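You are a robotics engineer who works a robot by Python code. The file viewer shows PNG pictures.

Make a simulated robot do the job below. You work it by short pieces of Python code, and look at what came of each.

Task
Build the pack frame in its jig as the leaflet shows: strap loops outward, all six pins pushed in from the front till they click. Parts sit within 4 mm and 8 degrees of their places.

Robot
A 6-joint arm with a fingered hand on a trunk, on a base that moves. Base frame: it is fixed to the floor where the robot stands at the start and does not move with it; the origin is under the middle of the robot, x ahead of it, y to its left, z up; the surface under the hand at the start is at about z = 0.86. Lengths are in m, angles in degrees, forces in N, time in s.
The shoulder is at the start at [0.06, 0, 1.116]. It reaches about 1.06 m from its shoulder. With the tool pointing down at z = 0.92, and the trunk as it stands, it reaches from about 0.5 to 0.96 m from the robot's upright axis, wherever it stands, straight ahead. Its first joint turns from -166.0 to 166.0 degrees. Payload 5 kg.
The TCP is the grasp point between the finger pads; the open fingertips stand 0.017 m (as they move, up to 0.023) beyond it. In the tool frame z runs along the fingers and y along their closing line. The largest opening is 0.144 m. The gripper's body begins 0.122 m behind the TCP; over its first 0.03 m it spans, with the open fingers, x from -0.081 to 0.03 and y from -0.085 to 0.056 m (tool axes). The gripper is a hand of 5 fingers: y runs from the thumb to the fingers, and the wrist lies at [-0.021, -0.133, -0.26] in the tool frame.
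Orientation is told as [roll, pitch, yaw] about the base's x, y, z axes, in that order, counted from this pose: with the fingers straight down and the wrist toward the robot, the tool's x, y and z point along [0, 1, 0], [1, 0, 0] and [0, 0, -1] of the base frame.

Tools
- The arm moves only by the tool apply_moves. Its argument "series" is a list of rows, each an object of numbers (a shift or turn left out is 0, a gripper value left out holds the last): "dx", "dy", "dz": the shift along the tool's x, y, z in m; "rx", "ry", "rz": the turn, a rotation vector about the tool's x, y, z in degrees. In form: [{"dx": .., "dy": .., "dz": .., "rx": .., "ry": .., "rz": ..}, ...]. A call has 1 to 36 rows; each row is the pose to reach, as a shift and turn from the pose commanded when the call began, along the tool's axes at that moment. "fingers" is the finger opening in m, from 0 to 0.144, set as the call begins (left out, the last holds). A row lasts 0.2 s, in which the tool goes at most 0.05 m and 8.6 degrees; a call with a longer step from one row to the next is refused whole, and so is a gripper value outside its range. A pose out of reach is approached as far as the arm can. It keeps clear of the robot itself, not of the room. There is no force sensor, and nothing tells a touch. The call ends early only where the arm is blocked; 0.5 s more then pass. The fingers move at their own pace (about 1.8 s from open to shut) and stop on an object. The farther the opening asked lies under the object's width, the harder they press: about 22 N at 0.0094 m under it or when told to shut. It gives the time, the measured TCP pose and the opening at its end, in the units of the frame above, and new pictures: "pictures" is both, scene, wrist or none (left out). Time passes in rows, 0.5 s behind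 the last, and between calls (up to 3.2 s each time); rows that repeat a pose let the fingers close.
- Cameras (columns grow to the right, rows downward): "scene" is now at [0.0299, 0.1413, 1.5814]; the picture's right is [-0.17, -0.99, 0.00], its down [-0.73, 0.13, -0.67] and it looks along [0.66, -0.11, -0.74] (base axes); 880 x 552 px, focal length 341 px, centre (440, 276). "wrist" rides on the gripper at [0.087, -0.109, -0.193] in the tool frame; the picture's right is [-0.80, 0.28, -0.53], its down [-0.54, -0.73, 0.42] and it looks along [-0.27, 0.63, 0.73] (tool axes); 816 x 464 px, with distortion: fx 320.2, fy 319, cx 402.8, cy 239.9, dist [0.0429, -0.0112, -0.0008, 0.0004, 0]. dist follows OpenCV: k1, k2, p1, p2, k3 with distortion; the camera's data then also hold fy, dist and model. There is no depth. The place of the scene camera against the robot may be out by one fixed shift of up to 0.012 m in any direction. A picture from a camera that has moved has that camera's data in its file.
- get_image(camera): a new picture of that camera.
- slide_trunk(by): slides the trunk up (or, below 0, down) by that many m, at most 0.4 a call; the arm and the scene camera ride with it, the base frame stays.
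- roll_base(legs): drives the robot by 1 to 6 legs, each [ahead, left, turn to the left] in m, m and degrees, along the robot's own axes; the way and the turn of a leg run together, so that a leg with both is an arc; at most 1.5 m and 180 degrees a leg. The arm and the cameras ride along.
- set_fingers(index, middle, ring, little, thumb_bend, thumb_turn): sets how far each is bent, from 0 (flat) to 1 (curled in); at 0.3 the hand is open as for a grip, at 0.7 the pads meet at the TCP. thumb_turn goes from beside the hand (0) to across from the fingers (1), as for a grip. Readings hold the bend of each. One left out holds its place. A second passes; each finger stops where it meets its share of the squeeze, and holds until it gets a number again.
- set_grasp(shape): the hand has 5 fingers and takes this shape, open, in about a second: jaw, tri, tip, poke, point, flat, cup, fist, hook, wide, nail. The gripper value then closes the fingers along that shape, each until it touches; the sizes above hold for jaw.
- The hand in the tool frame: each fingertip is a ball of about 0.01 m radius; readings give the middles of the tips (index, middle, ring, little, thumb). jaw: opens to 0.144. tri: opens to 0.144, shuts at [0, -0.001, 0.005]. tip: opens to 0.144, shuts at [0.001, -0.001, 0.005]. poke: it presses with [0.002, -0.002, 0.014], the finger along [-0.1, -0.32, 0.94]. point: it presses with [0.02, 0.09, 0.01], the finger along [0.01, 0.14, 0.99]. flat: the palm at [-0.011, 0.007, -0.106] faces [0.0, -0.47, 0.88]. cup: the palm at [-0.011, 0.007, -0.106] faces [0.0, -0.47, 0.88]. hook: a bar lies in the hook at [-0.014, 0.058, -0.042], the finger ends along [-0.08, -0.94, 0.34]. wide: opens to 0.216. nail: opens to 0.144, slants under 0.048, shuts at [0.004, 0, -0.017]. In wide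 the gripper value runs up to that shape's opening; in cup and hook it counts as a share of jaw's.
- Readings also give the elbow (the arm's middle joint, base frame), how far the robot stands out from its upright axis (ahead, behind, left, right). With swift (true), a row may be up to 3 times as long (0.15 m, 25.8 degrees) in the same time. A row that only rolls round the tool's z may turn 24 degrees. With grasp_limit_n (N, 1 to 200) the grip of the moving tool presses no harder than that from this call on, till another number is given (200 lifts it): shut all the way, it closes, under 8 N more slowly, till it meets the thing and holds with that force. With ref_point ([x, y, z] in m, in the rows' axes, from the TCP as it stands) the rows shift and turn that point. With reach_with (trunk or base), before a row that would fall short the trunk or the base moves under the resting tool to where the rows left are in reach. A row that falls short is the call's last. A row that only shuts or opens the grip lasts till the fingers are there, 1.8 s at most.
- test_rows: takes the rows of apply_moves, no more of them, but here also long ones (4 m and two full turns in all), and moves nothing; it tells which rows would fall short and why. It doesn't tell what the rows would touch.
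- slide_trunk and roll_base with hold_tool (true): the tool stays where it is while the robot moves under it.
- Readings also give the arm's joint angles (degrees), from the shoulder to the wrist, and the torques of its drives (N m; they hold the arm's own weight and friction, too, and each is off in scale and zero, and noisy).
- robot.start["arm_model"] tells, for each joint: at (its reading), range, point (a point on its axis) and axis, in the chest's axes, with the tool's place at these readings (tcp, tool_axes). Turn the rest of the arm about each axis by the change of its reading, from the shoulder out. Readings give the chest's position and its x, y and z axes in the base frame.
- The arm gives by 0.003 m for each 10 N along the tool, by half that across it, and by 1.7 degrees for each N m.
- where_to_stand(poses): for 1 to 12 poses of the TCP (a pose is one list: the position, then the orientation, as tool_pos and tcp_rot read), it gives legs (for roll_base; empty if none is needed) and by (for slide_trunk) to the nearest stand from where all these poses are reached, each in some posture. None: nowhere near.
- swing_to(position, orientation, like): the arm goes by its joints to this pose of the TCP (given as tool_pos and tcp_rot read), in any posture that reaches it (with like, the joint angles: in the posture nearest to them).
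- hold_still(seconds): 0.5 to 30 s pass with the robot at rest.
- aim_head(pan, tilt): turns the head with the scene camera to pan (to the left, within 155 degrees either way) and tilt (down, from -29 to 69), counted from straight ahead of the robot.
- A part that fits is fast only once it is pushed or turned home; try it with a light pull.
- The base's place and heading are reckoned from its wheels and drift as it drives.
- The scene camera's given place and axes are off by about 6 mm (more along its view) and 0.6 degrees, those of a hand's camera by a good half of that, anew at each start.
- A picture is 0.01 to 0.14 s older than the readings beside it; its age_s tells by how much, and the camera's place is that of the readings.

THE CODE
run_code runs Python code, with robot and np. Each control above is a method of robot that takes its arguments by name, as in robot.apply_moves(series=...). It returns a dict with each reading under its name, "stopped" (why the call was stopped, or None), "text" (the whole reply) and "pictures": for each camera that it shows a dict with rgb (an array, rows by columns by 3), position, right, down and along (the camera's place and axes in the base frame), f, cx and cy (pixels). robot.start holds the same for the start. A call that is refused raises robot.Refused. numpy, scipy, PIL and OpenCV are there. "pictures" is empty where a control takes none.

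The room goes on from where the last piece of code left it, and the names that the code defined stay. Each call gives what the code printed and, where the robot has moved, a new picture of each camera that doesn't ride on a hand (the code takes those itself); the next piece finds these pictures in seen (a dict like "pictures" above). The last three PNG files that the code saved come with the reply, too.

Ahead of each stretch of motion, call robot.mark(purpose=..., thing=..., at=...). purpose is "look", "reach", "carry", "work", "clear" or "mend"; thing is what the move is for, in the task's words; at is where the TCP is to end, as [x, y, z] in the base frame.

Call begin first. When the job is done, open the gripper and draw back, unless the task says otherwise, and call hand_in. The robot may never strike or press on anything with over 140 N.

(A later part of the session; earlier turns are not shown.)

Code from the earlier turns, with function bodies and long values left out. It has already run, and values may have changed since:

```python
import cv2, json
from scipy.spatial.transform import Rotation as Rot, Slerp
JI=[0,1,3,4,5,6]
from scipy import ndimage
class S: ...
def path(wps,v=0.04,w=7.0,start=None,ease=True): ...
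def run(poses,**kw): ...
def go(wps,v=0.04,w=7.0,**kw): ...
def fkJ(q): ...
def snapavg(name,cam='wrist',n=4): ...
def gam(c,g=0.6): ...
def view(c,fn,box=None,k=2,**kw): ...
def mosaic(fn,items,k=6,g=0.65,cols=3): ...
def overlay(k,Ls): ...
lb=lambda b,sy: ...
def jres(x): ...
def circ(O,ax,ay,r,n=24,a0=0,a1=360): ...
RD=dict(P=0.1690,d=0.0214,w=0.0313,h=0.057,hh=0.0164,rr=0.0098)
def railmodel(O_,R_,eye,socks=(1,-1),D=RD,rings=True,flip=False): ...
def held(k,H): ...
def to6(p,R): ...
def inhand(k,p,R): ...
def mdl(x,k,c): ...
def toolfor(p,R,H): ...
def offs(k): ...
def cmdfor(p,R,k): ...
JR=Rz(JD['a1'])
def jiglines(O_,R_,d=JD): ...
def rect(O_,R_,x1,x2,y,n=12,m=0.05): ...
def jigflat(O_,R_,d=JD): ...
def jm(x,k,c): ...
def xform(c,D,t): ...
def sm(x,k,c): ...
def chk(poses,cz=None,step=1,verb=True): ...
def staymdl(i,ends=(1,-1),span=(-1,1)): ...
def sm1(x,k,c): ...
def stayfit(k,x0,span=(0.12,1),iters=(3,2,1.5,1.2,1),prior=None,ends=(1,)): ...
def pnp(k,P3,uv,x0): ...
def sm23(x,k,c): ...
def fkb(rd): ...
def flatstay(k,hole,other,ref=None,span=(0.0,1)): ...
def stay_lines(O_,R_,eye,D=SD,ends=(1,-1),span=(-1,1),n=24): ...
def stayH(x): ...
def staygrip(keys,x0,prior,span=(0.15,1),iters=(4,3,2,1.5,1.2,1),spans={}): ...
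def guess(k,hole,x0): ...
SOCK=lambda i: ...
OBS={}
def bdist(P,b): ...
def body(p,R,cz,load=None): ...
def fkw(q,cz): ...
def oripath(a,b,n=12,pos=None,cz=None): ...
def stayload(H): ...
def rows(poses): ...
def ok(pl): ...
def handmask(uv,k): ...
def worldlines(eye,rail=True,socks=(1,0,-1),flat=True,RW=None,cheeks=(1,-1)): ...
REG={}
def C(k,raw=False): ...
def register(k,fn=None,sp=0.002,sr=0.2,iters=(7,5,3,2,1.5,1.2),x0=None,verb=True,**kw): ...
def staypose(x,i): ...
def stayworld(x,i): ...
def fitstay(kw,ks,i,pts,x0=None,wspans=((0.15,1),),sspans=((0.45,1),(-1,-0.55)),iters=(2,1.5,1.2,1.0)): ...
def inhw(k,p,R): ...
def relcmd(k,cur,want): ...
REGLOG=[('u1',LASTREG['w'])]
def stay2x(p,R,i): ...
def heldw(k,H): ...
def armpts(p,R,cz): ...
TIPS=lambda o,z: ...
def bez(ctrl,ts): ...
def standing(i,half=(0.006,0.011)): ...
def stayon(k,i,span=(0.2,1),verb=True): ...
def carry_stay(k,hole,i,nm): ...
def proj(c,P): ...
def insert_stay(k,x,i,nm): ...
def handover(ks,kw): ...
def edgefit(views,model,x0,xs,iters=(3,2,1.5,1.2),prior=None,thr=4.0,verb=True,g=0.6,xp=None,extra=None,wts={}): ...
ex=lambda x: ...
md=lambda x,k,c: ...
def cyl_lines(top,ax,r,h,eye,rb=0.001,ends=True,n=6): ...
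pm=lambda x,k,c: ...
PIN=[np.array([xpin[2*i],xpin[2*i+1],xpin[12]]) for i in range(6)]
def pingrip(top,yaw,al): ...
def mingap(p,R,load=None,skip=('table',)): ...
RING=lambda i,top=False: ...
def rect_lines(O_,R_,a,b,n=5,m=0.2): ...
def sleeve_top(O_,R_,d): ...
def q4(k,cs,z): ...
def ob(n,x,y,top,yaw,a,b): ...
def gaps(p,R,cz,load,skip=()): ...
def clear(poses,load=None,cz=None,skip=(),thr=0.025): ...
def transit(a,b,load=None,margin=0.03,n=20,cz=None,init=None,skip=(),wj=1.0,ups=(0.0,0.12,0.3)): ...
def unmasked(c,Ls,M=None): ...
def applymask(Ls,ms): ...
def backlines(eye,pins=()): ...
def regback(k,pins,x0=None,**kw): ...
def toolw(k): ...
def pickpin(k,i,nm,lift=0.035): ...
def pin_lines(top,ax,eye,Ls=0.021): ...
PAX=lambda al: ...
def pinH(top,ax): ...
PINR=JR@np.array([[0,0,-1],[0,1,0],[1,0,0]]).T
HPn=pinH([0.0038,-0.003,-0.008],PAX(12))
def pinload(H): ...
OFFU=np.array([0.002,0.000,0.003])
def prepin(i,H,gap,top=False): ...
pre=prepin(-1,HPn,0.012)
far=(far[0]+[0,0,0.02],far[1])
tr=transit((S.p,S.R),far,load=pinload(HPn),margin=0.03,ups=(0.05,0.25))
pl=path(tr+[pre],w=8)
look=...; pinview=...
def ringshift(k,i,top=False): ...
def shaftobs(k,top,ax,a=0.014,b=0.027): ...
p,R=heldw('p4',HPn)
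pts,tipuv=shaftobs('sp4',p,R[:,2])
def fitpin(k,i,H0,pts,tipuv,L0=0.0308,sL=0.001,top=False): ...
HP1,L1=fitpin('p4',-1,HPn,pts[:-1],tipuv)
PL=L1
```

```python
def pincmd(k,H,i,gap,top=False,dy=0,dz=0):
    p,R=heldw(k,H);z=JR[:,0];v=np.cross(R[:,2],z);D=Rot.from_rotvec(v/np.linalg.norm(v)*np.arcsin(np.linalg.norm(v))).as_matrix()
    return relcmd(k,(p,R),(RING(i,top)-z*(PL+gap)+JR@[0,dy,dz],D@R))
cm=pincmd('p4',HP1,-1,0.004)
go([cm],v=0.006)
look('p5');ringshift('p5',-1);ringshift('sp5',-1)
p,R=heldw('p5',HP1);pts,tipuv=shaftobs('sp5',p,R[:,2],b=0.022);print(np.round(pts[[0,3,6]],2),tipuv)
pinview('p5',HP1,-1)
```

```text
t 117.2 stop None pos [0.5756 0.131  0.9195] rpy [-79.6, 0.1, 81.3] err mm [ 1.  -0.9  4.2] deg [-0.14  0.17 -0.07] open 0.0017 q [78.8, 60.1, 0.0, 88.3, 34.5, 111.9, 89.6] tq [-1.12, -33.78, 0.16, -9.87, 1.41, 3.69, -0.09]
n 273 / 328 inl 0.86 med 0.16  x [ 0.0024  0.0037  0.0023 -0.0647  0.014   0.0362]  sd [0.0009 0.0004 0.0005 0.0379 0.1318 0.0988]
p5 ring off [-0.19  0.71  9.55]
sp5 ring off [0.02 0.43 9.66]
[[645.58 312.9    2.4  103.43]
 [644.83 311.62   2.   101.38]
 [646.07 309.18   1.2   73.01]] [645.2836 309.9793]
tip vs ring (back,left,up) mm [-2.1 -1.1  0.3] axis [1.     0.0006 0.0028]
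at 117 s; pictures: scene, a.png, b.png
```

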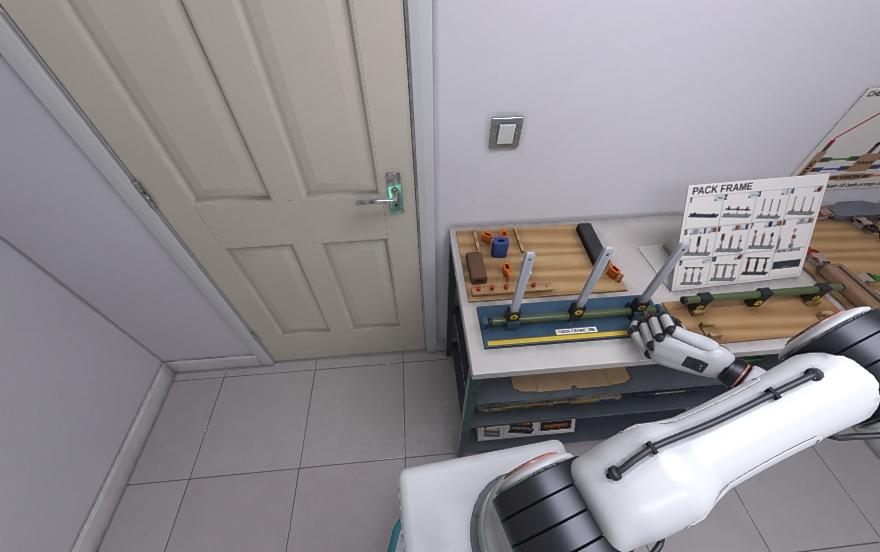

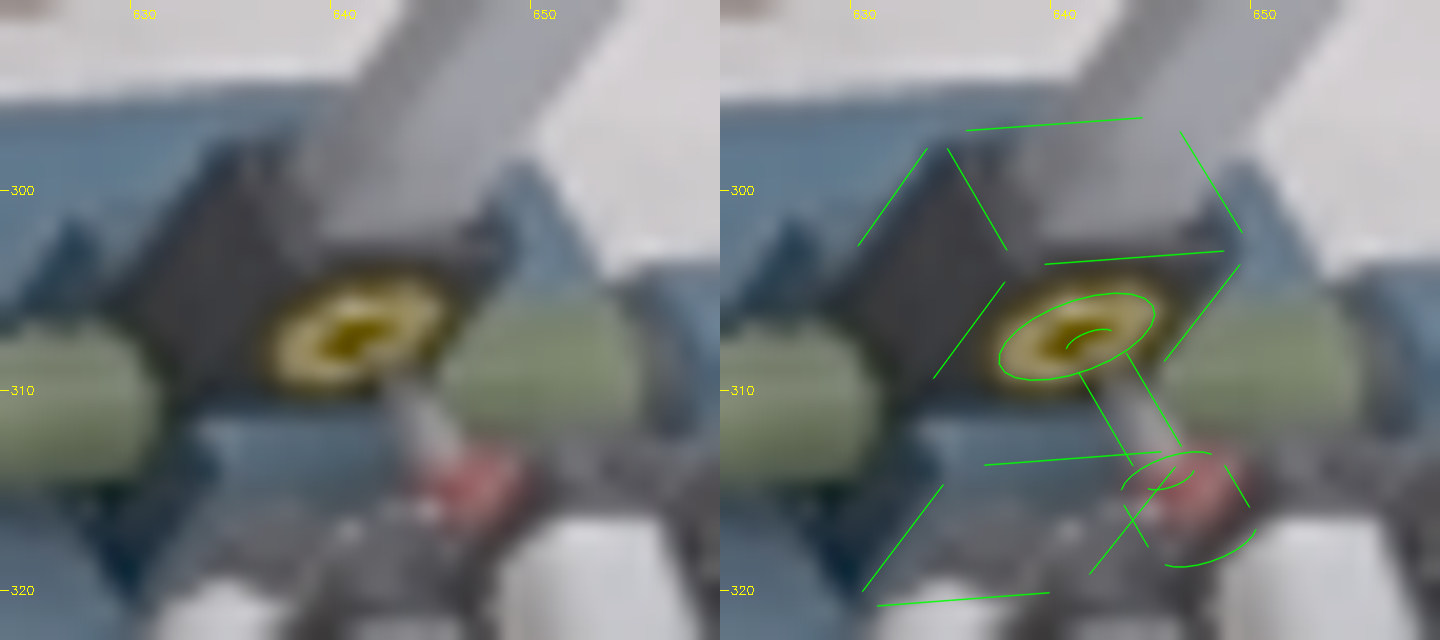

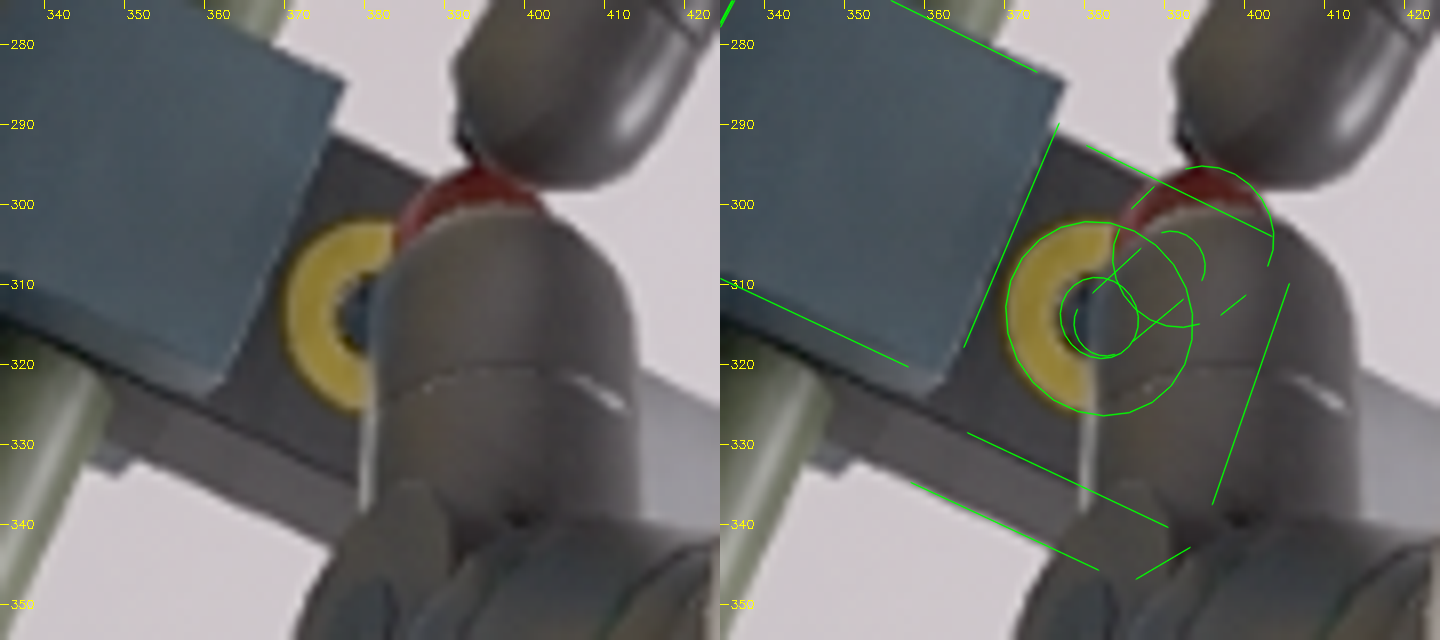

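```python
cm=pincmd('p5',HP1,-1,0.0021,dy=-0.0002);ax=JR[:,0]
robot.mark(purpose='work',thing='pin',at=(cm[0]+ax*0.024).tolist())
run([(cm[0]+ax*d,cm[1]) for d in(0.001,0.003,0.006,0.010,0.014)])
look('p6');pinview('p6',HP1,-1);print(S.last['fingertips'][::4])
```

```text
t 118.7 stop None pos [0.5885 0.1301 0.9172] rpy [-79.5, 0.1, 81.3] err mm [-0.1 -1.6  2.2] deg [-0.14  0.11 -0.04] open 0.0019 q [77.5, 60.6, 0.0, 87.6, 36.0, 111.0, 90.6] tq [-2.24, -33.38, -0.2, -9.23, 1.81, 3.82, -0.02]
n 278 / 325 inl 0.78 med 0.19  x [ 0.0013  0.0037  0.0032 -0.1019  0.0384  0.0204]  sd [0.0009 0.0004 0.0004 0.0353 0.1303 0.0989]
tip vs ring (back,left,up) mm [11.   0.7 -0.5] axis [ 1.      0.0005 -0.0002]
[[0.0043, 0.01, -0.0152], [0.0027, -0.0164, -0.0173]]
at 119 s; pictures: scene, a.png, b.png
```

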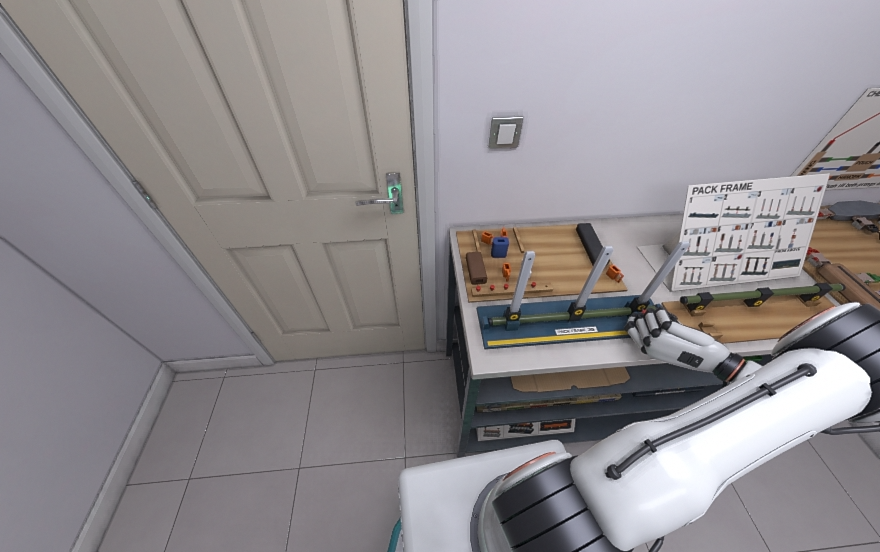

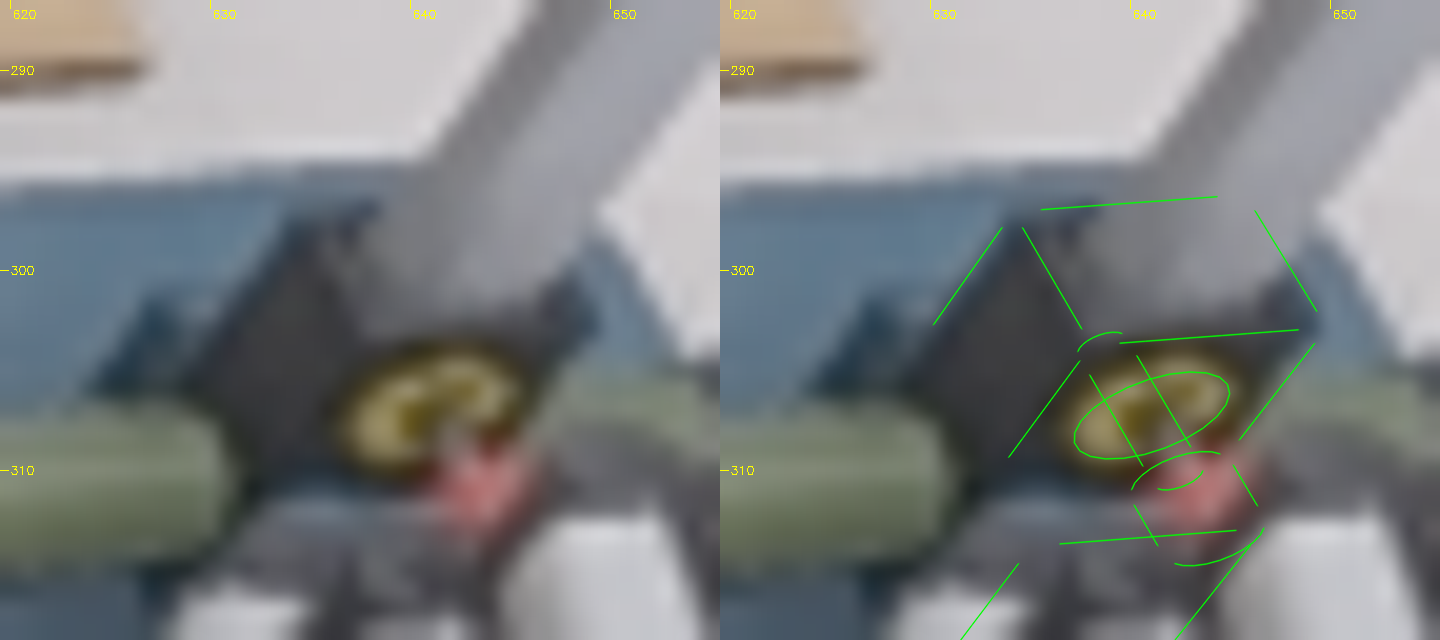

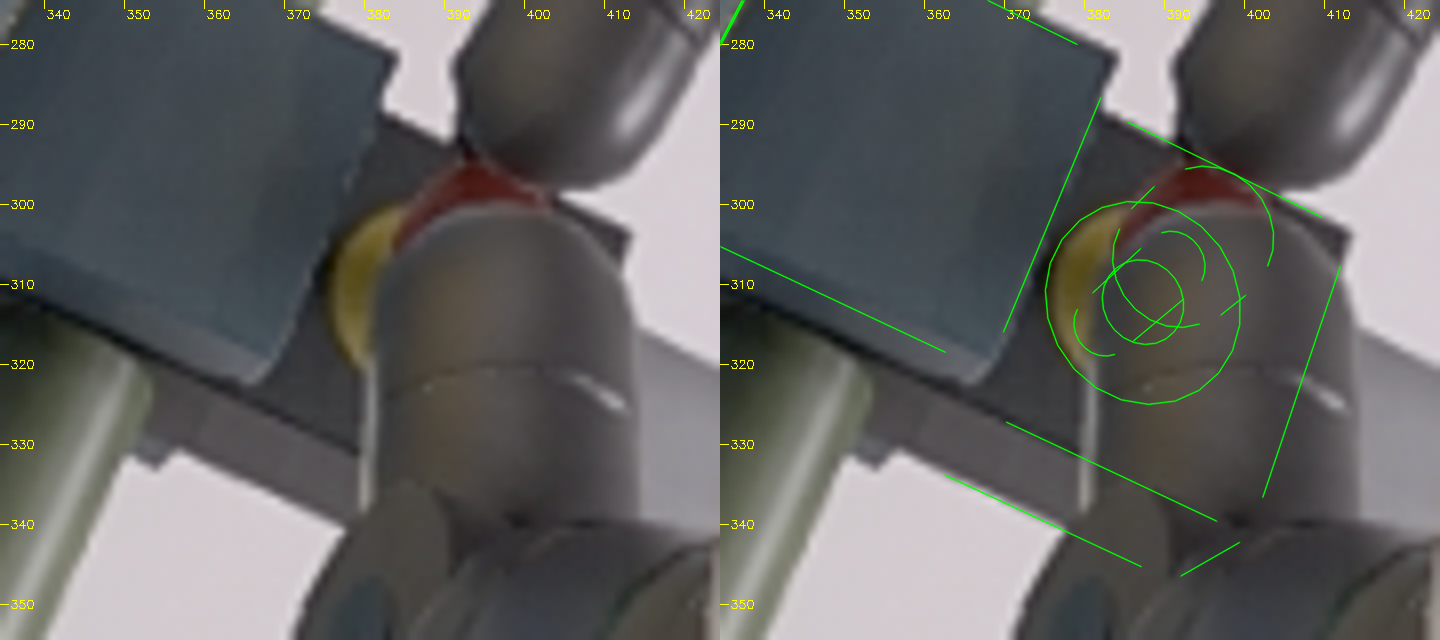

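```python
def force(r,ref,ax):
    J=fkJ(np.array(r['joint angles']))[2][:3];j=J.T@ax;dt=(np.array(r['joint torques'])-ref['joint torques'])[JI];w=1/np.array([.5,.7,.5,.25,.15,.1])**2
    return (j*w)@dt/((j*w)@j),dt
ref=S.last;p0=S.p.copy()
r=run([(p0+ax*d,S.R) for d in(0.002,0.005,0.008,0.0105,0.0125)],fingers=0.0,grasp_limit_n=20);print(force(r,ref,ax),r['fingertips'][::4])
look('p7');pinview('p7',HP1,-1)
```

```text
t 120.4 stop None pos [0.5987 0.1281 0.9189] rpy [-79.5, 0.1, 81.3] err mm [-2.4 -2.6  3.9] deg [-0.14  0.11 -0.04] open 0.0015 q [76.5, 60.6, 0.0, 87.1, 37.2, 110.4, 91.6] tq [-4.11, -32.99, -0.5, -11.8, 2.61, 3.93, -0.12]
(np.float64(5.240578567818279), array([-1.87,  0.39, -2.57,  0.8 ,  0.11, -0.1 ])) [[0.0043, 0.01, -0.0152], [0.0027, -0.0164, -0.0173]]
n 261 / 330 inl 0.72 med 0.27  x [ 0.0007  0.002   0.0027 -0.0831  0.0066  0.0499]  sd [0.0009 0.0003 0.0004 0.0385 0.1359 0.1   ]
tip vs ring (back,left,up) mm [20.3 -0.   1.1] axis [1.0001 0.0031 0.0005]
at 120 s; pictures: scene, a.png, b.png
```

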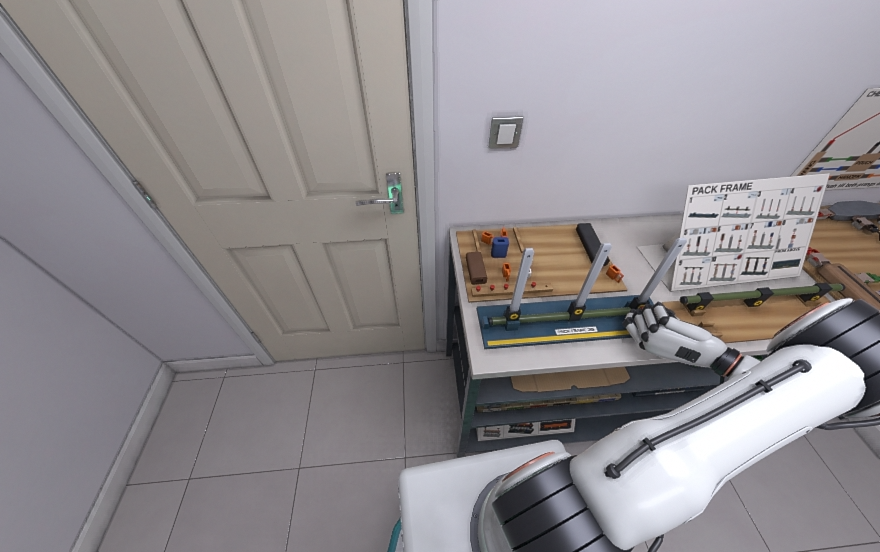

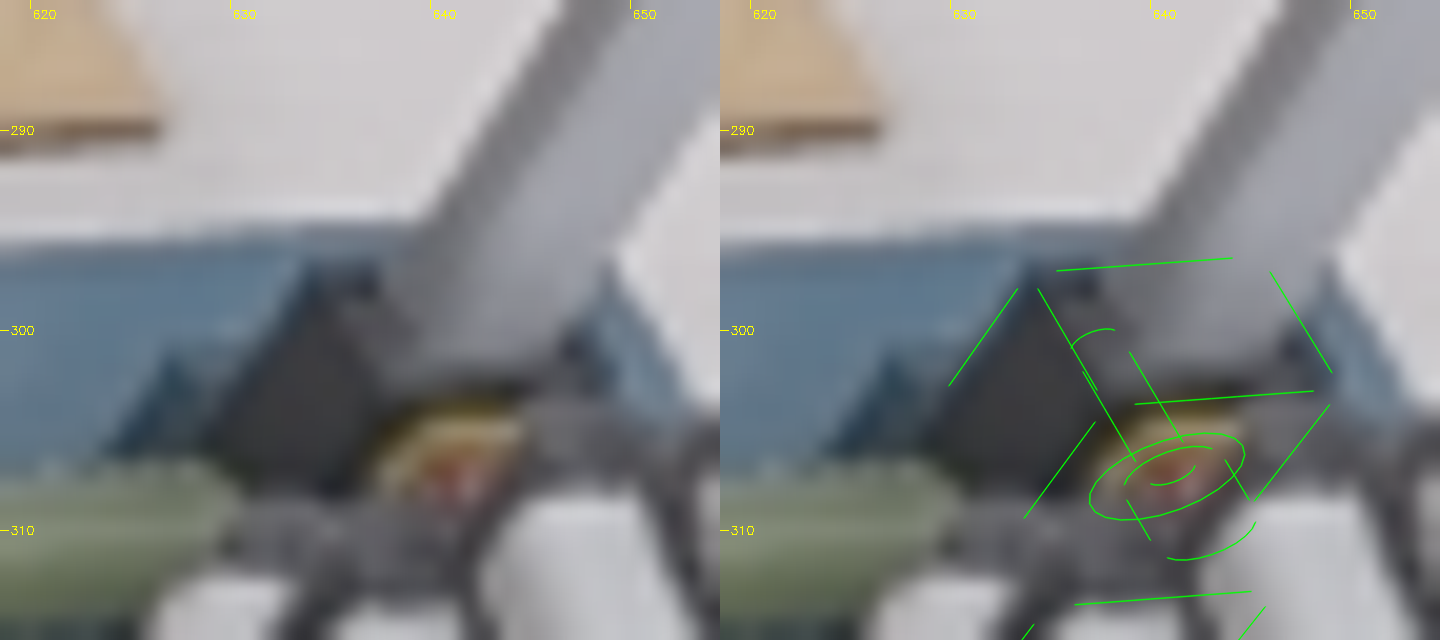

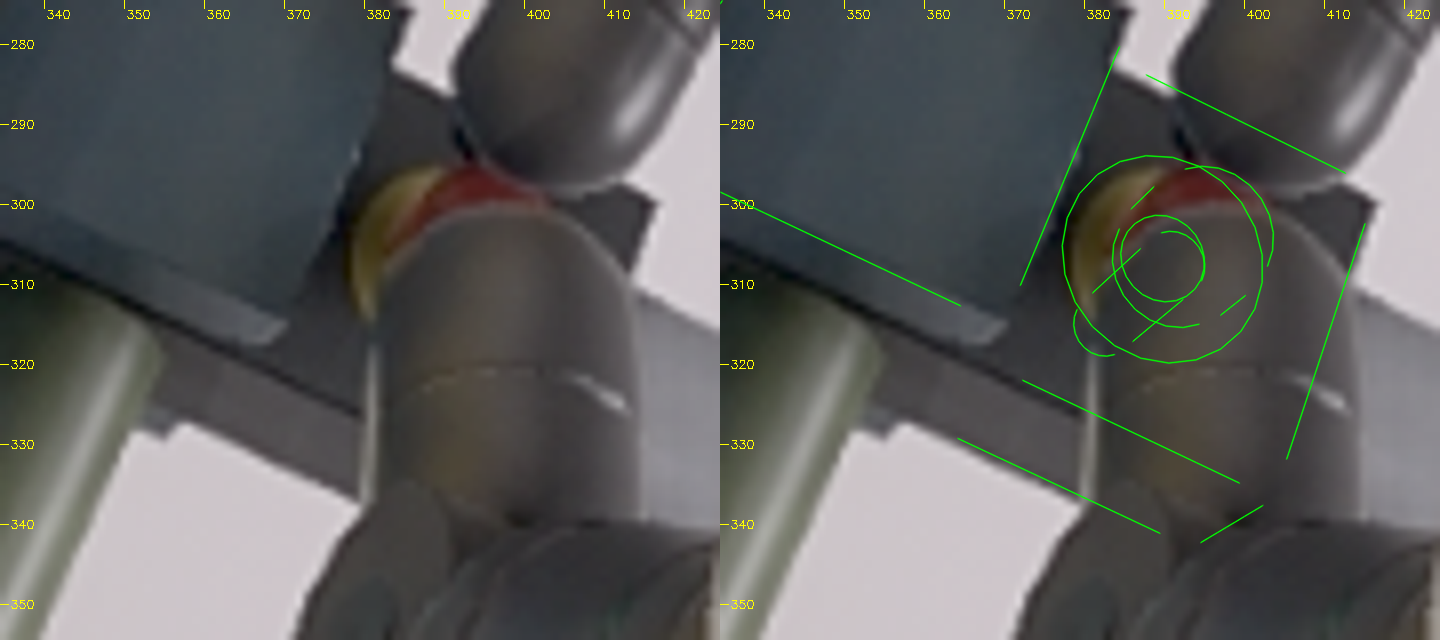

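```python
p0=S.p.copy()
r=run([(p0+ax*d,S.R) for d in(0.0018,0.0035)]);print(force(r,ref,ax),r['fingertips'][::4])
def pinbrief(nm,H,i,top=False):
    look(nm,ns=2);p,R=heldw(nm,H);print('tip vs ring mm',np.round(JR.T@(p+R[:,2]*PL-RING(i,top))*1e3,1))
pinbrief('p8',HP1,-1)
mosaic('a.png',[(S.pics[k],(360,275,425,340)) for k in('p6','p7','p8')],k=8,g=0.6)
```

```text
t 121.0 stop None pos [0.6009 0.1289 0.9207] rpy [-79.5, 0.0, 81.3] err mm [-3.7 -1.5  5.7] deg [-0.04  0.1  -0.04] open 0.0023 q [76.2, 60.7, 0.0, 86.8, 37.4, 110.3, 91.9] tq [-4.85, -33.33, 0.45, -11.27, 2.74, 3.77, -0.1]
(np.float64(6.030716888712095), array([-2.61,  0.05, -2.04,  0.93, -0.05, -0.08])) [[0.0043, 0.01, -0.0152], [0.0026, -0.0164, -0.0182]]
n 257 / 325 inl 0.74 med 0.24  x [-0.0006  0.0024  0.0021 -0.0332  0.0002  0.0814]  sd [0.0009 0.0003 0.0004 0.0373 0.1361 0.1001]
tip vs ring mm [22.4 -0.6  1. ]
at 121 s; pictures: scene, a.png
```

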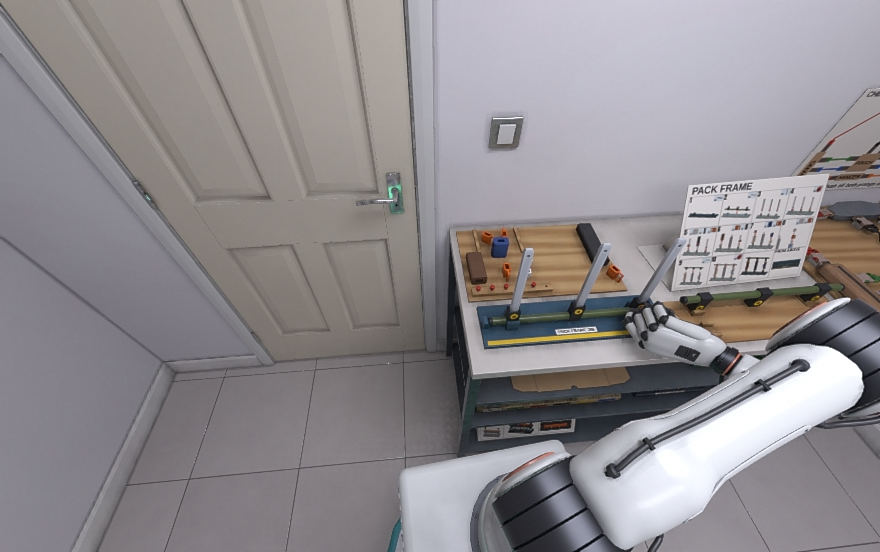

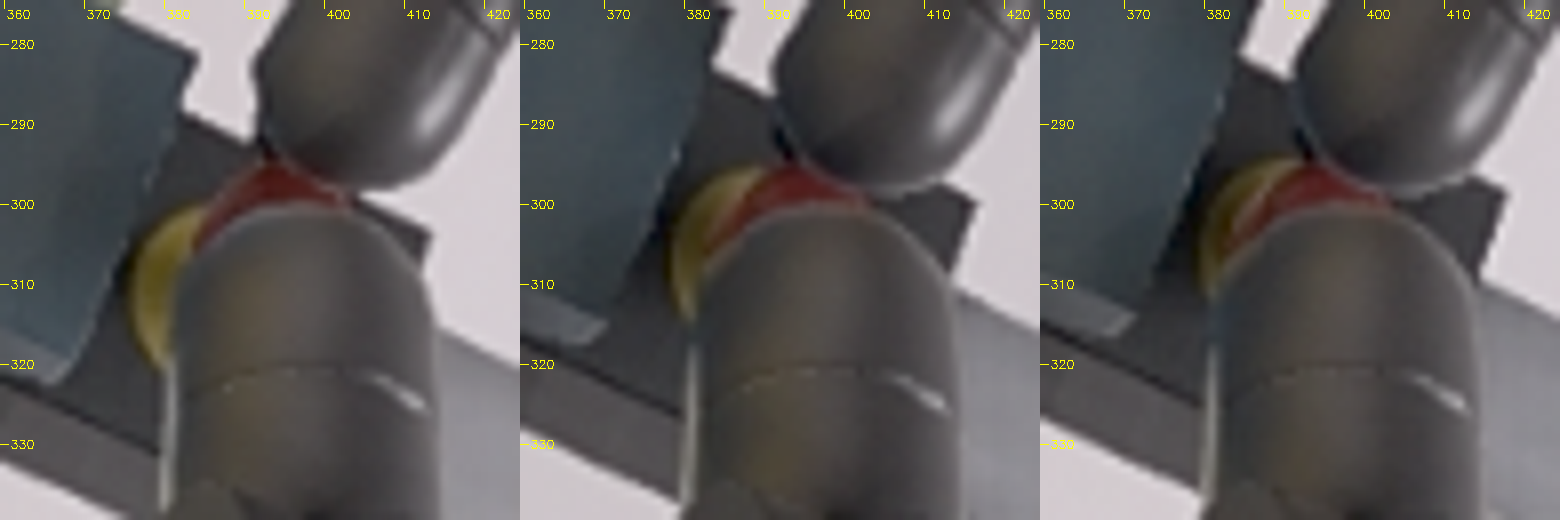

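```python
p0=S.p.copy()
r=run([(p0+ax*d,S.R) for d in(0.0018,0.0035)]);print(force(r,ref,ax),r['fingertips'][::4])
pinbrief('p9',HP1,-1)
mosaic('a.png',[(S.pics[k],(360,275,425,340)) for k in('p8','p9')],k=8,g=0.5)
```

```text
t 121.8 stop None pos [0.6015 0.129  0.9189] rpy [-79.5, 0.0, 81.2] err mm [-6.6 -1.2  3.9] deg [-0.04  0.1  -0.14] open 0.0032 q [76.1, 60.8, 0.0, 86.7, 37.7, 110.1, 92.0] tq [-8.27, -31.76, -0.52, -11.17, 3.14, 3.3, -0.22]
(np.float64(10.636664965709379), array([-6.03,  1.62, -1.94,  1.33, -0.52, -0.2 ])) [[0.0043, 0.01, -0.0152], [0.0026, -0.0164, -0.0182]]
n 255 / 324 inl 0.76 med 0.25  x [-0.0004  0.0025  0.0021 -0.0314 -0.0013  0.0921]  sd [0.0009 0.0003 0.0004 0.037  0.1362 0.1   ]
tip vs ring mm [23.1 -0.6  0.8]
at 122 s; pictures: scene, a.png
```

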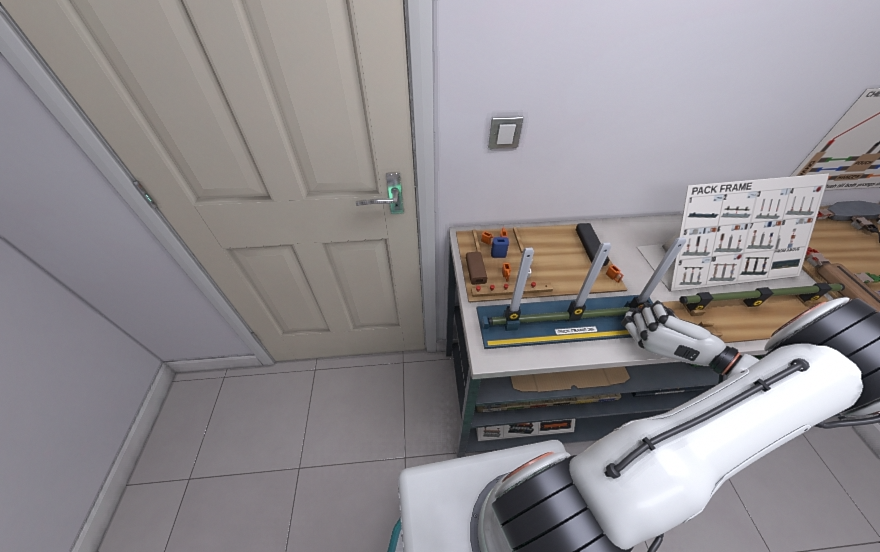

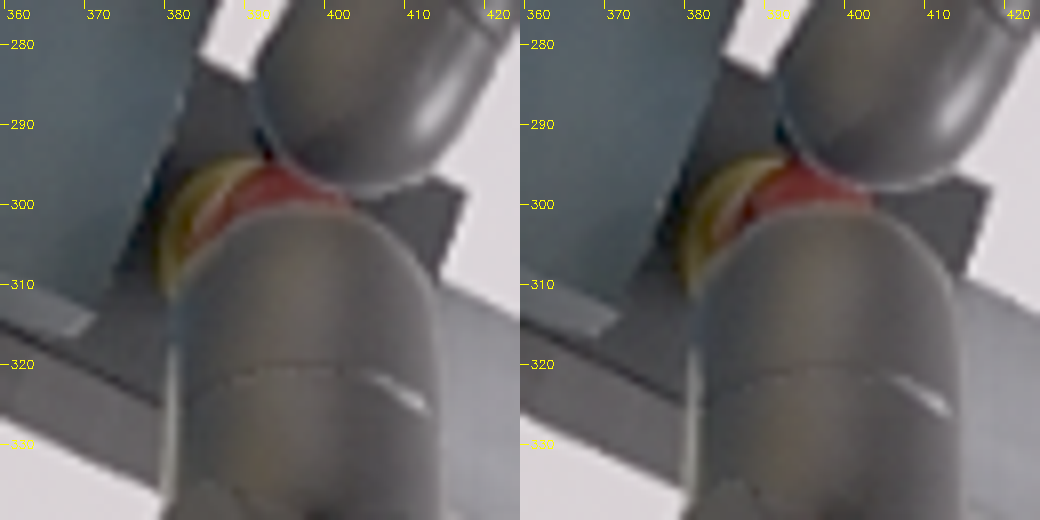

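```python
robot.mark(purpose='work',thing='pin',at=(S.p-ax*0.022).tolist())
p0=S.p.copy()
r=run([(p0-ax*d,S.R) for d in(0.003,0.006,0.009,0.012)],fingers=0.0,grasp_limit_n=4);print(force(r,ref,ax),r['fingertips'][::4])
pinbrief('p10',HP1,-1)
p0=S.p.copy()
r=run([(p0-ax*d,S.R) for d in(0.003,0.007,0.012,0.018)]);print(force(r,ref,ax),r['fingertips'][::4])
look('p11')
Lh=lambda k,g_:pin_lines(RING(-1)-ax*(0.0102+g_),ax,C(k)['position'],Ls=0.001)
mosaic('a.png',[(S.pics['p10'],(355,275,425,345)),(S.pics['p11'],(345,280,415,350)),(S.pics['p11'],(345,280,415,350),overlay('p11',Lh('p11',0)+worldlines(C('p11')['position'])))],k=8,g=0.5)
mosaic('b.png',[(S.pics['sp11'],(626,292,662,324)),(S.pics['sp11'],(626,292,662,324),overlay('sp11',Lh('sp11',0)+worldlines(C('sp11')['position'])))],k=16,g=0.6)
```

```text
t 123.0 stop None pos [0.5983 0.129  0.9186] rpy [-79.6, 0.2, 81.3] err mm [ 2.2 -2.1  3.6] deg [-0.25  0.03 -0.04] open 0.0007 q [76.7, 60.7, 0.0, 87.2, 37.0, 110.6, 91.2] tq [-0.25, -31.6, 0.36, -9.42, 0.77, 3.51, 0.08]
(np.float64(-5.356529106912023), array([ 1.99,  1.78, -0.19, -1.04, -0.31,  0.1 ])) [[0.0056, 0.0099, -0.0139], [0.0028, -0.0158, -0.0168]]
n 281 / 331 inl 0.86 med 0.23  x [ 0.0024  0.0031  0.0036 -0.1532  0.0409 -0.0115]  sd [0.0008 0.0003 0.0004 0.0377 0.1299 0.0917]
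tip vs ring mm [21.1  0.9  0.5]
t 124.6 stop None pos [0.5784 0.1311 0.9188] rpy [-79.6, 0.2, 81.2] err mm [ 0.2 -1.4  3.8] deg [-0.25  0.03 -0.14] open 0.0002 q [78.4, 60.1, 0.0, 88.6, 35.1, 111.5, 89.7] tq [-2.2, -32.53, -0.05, -9.94, 1.37, 3.82, 0.14]
(np.float64(-0.8955709403380744), array([ 0.04,  0.85, -0.71, -0.44,  0.  ,  0.16])) [[0.0052, 0.0054, -0.0163], [0.0044, -0.0114, -0.0181]]
n 267 / 324 inl 0.86 med 0.21  x [ 0.0011  0.0049  0.003  -0.1009 -0.0026  0.0261]  sd [0.0009 0.0004 0.0005 0.0369 0.1333 0.1005]
at 125 s; pictures: scene, a.png, b.png
```

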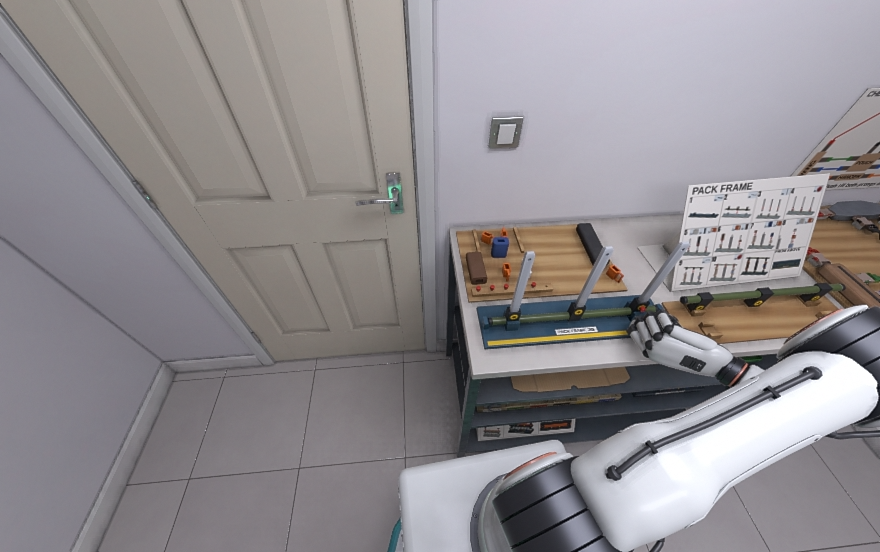

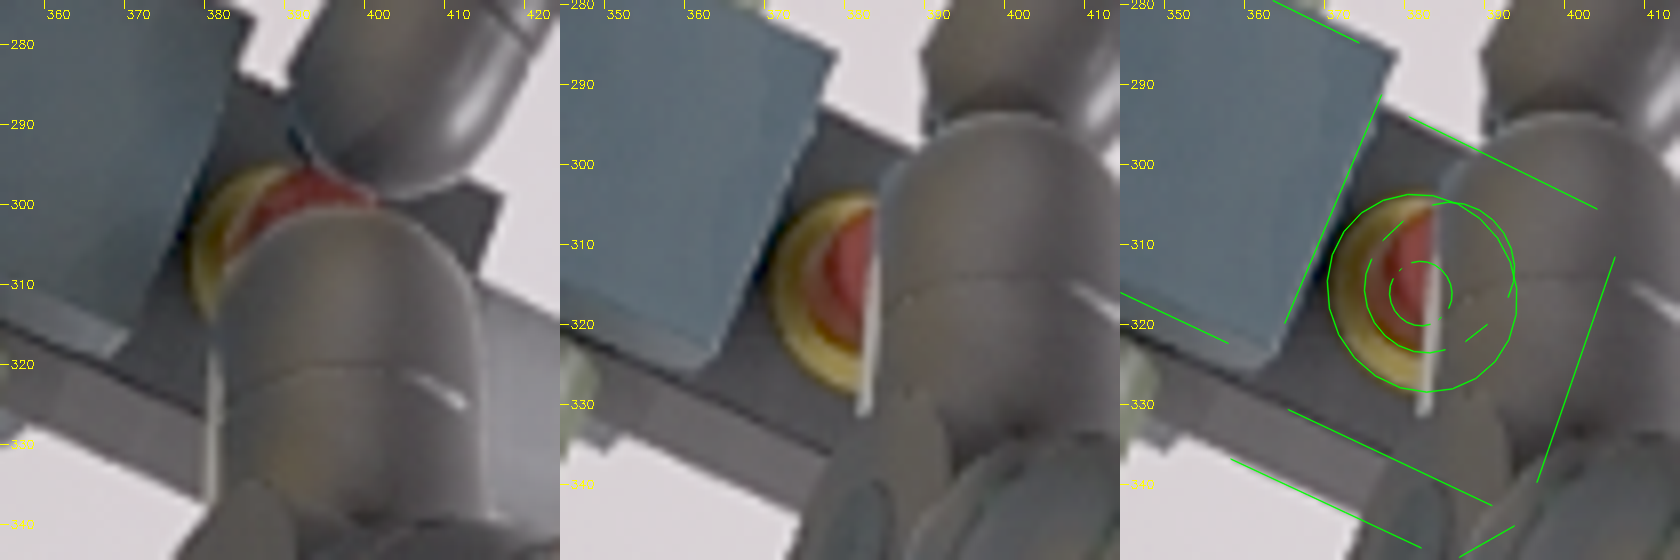

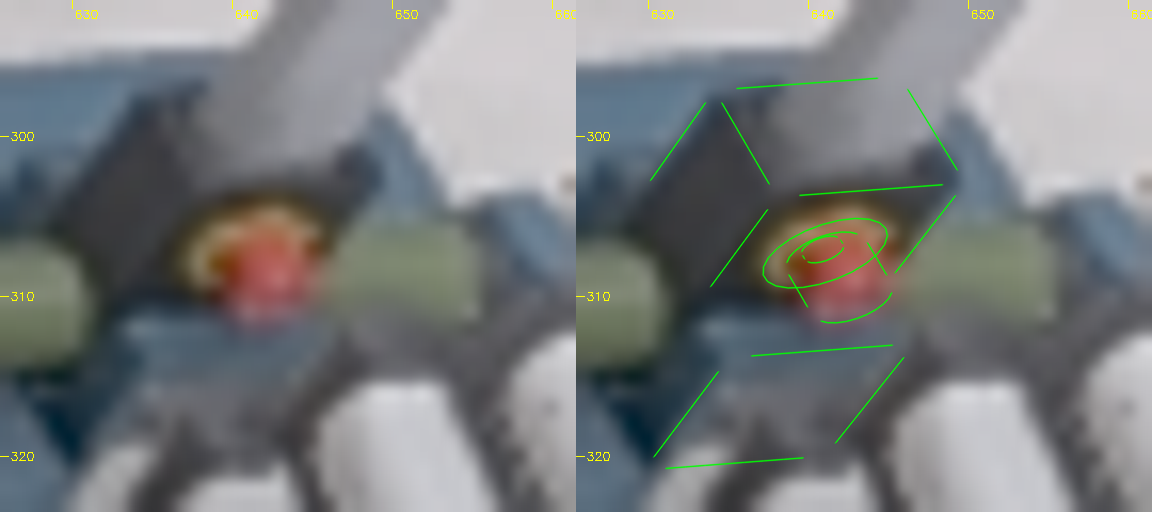

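```python
PINT=np.array([0.0038,-0.0027,-0.009])
OFFT=np.array([0.002,0.002,-0.0045])
def goto_pin(i,yaw,al,nm,first=None,ups=(0.05,0.25)):
    gp=pingrip(PIN[i],yaw,al);hov=(gp[0]+[0,0,0.014]+OFFT,gp[1]);a=first or (S.p+[-0.015,0,0.015],S.R)
    tr=transit(a,(hov[0]+[0,0,0.025],hov[1]),load=TIPS(0.026,-0.016),margin=0.03,ups=ups)
    pl=path([a]+tr+[hov],w=8);Q=chk(pl);mg=clear(pl,TIPS(0.02,-0.016),thr=0.02)
    assert mg>0.002 and ok(pl)
    robot.mark(purpose='reach',thing='pin',at=gp[0].tolist())
    r=run(pl,fingers=0.024);c=snapavg(nm,n=3)
    x,Ls=regback(nm,[j for j in range(6) if 'pin%d'%j in OBS],x0=np.array([-0.002,0.001,0.0005,0,0,0]),iters=(6,4,3,2,1.5,1.2));print('pin in tool',inhw(nm,PIN[i],np.eye(3))[0])
    view(gam(c,0.6),'a.png',(250,40,650,464),2,**overlay(nm,Ls))
goto_pin(4,-165,12,'q1')
```

```text
transit cost 0.28 viol 0.4 mm len 0.62 zmax 1.16
n 23 min margin 16 max dq 7 d 0.589..0.735 min q6 105 end [ 11.  54.  71. -57. 105. 134.]
near {'pin3': '19 #37 @1.00', 'pin4': '9 #37 @1.00'}
t 130.3 stop None pos [0.7356 0.3672 0.9034] rpy [12.3, -0.2, -165.3] err mm [-1.8 -3.3  4.5] deg [-0.34  0.12 -0.3 ] open 0.0243 q [11.1, 53.1, 0.0, 71.7, -57.3, 104.7, 134.1] tq [-1.91, -34.74, -0.02, -12.46, -1.65, 1.32, -0.11]
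n 226 / 262 inl 0.81 med 0.29  x [-0.0015  0.0015  0.001  -0.0578  0.0706 -0.019 ]  sd [0.0004 0.0005 0.0004 0.0719 0.1139 0.0482]
pin in tool [ 0.0016 -0.0033  0.0057]
at 130 s; pictures: scene, a.png
```

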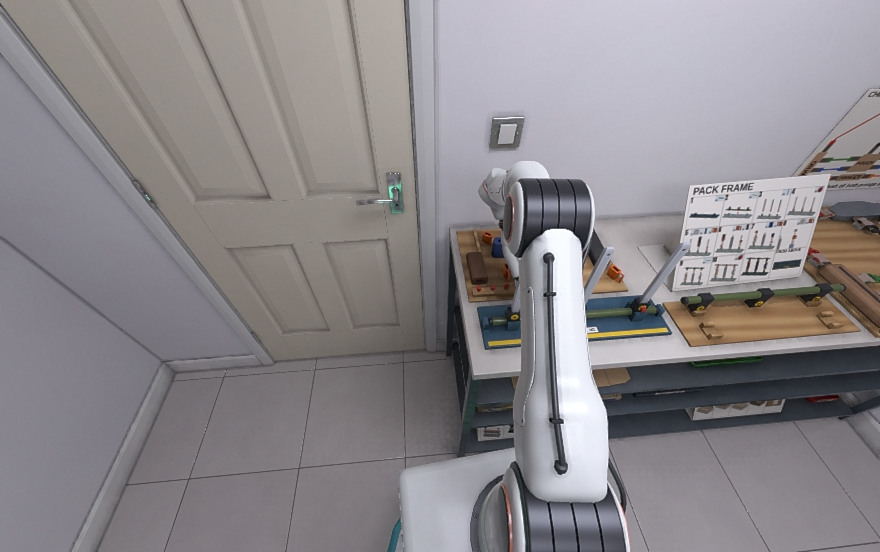

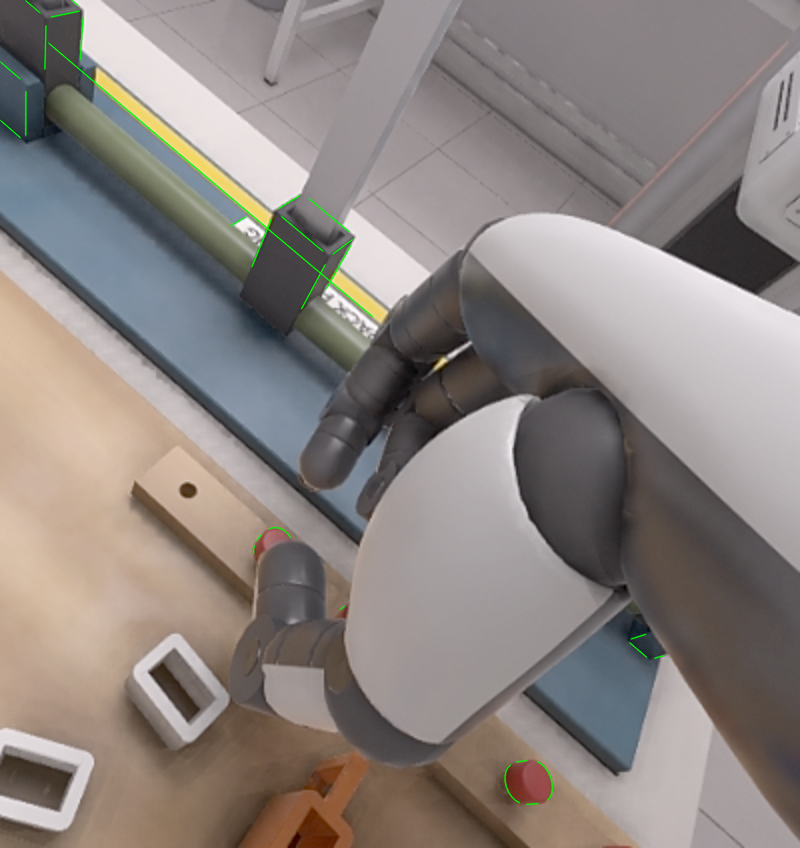

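```python
def take_pin(k,i,nm,sock,top=False,al=12,gap=0.014,ups=(0.05,0.25)):
    pickpin(k,i,nm);robot.mark(purpose='carry',thing='pin',at=(RING(sock,top)-JR[:,0]*0.04).tolist());p0=S.p.copy()
    r=run([(p0+[0,0,d],S.R) for d in(0.003,0.009,0.017,0.027,0.036)],fingers=0.0,grasp_limit_n=10);ft=np.array(r['fingertips']);print(ft[::4])
    c=snapavg(nm+'c',n=2);OBS.pop('pin%d'%i);S.obsver+=1
    mosaic('c.png',[(S.pics[nm+s],(365,275,425,335)) for s in 'abc'],k=6,g=0.6)
    assert 0.022<ft[0,1]-ft[4,1]<0.031
    H=pinH([0.0038,(ft[0,1]+ft[4,1])/2+0.0005,-0.0085],PAX(al-1))
    pre=prepin(sock,H,gap,top);far=prepin(sock,H,gap+0.02,top);far=(far[0]+[0,0,0.02],far[1])
    tr=transit((S.p,S.R),far,load=pinload(H),margin=0.03,ups=ups)
    pl=path(tr+[pre],w=8);Q=chk(pl);mg=clear(pl,pinload(H),thr=0.02);assert mg>0.002 and ok(pl)
    run(pl);look(nm+'d');ringshift(nm+'d',sock,top);ringshift('s'+nm+'d',sock,top);pinview(nm+'d',H,sock,top);return H
OFFU=np.array([0.001,0.002,0.005])
H2=take_pin('q1',4,'q2',0)
```

```text
move [ 0.0008 -0.0008 -0.0148]
t 131.4 stop None pos [0.7391 0.3676 0.8879] rpy [12.3, -0.2, -165.4] err mm [ 0.9 -2.1  3.8] deg [-0.34  0.12 -0.4 ] open 0.0243 q [11.1, 55.1, 0.0, 70.5, -56.9, 103.8, 134.8] tq [-1.48, -34.02, -1.18, -13.65, -1.7, 1.26, -0.21]
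t 133.1 stop None pos [0.7389 0.3675 0.8881] rpy [12.3, -0.2, -165.3] err mm [ 0.7 -2.2  4. ] deg [-0.34  0.12 -0.3 ] open 0.0032 q [11.2, 55.0, 0.0, 70.6, -56.9, 103.8, 134.8] tq [-1.63, -35.19, 0.34, -14.0, -1.68, 1.18, -0.21]
[[0.0057, 0.0107, -0.0154], [0.0023, -0.0163, -0.0174]]
t 134.7 stop None pos [0.7383 0.3663 0.9242] rpy [12.3, -0.2, -165.3] err mm [ 0.1 -3.4  4.1] deg [-0.34  0.12 -0.3 ] open 0.0025 q [11.2, 51.7, 0.0, 71.1, -58.5, 107.3, 131.9] tq [-1.87, -33.23, -0.77, -13.82, -1.82, 1.41, -0.19]
[[ 0.0057  0.0107 -0.0154]
 [ 0.0035 -0.0151 -0.0173]]
transit cost 0.20 viol 0.1 mm len 0.53 zmax 1.15
n 20 min margin 19 max dq 11 d 0.461..0.702 min q6 103 end [ 73.  50. 117.  40. 103.  78.]
near {'tube': '14 #40 @1.00', 'sock0': '12 #40 @1.00'}
t 139.8 stop None pos [0.5753 0.2971 0.9191] rpy [-79.0, 0.0, 85.5] err mm [-0.2 -3.6  4.3] deg [0.   0.   0.06] open 0.0021 q [73.8, 49.0, 0.0, 116.7, 39.7, 103.2, 78.2] tq [-0.2, -26.03, -0.39, -5.29, 0.35, 3.53, 0.04]
n 176 / 205 inl 0.76 med 0.24  x [ 0.0016  0.0028  0.0026  0.1024 -0.038   0.0213]  sd [0.001  0.0006 0.0006 0.0505 0.1408 0.1378]
q2d ring off [-0.12  1.3   9.44]
sq2d ring off [0.04 1.26 9.7 ]
tip vs ring (back,left,up) mm [-14.4  -2.6  -0. ] axis [1.     0.0018 0.0004]
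at 140 s; pictures: scene, c.png, a.png, b.png
```

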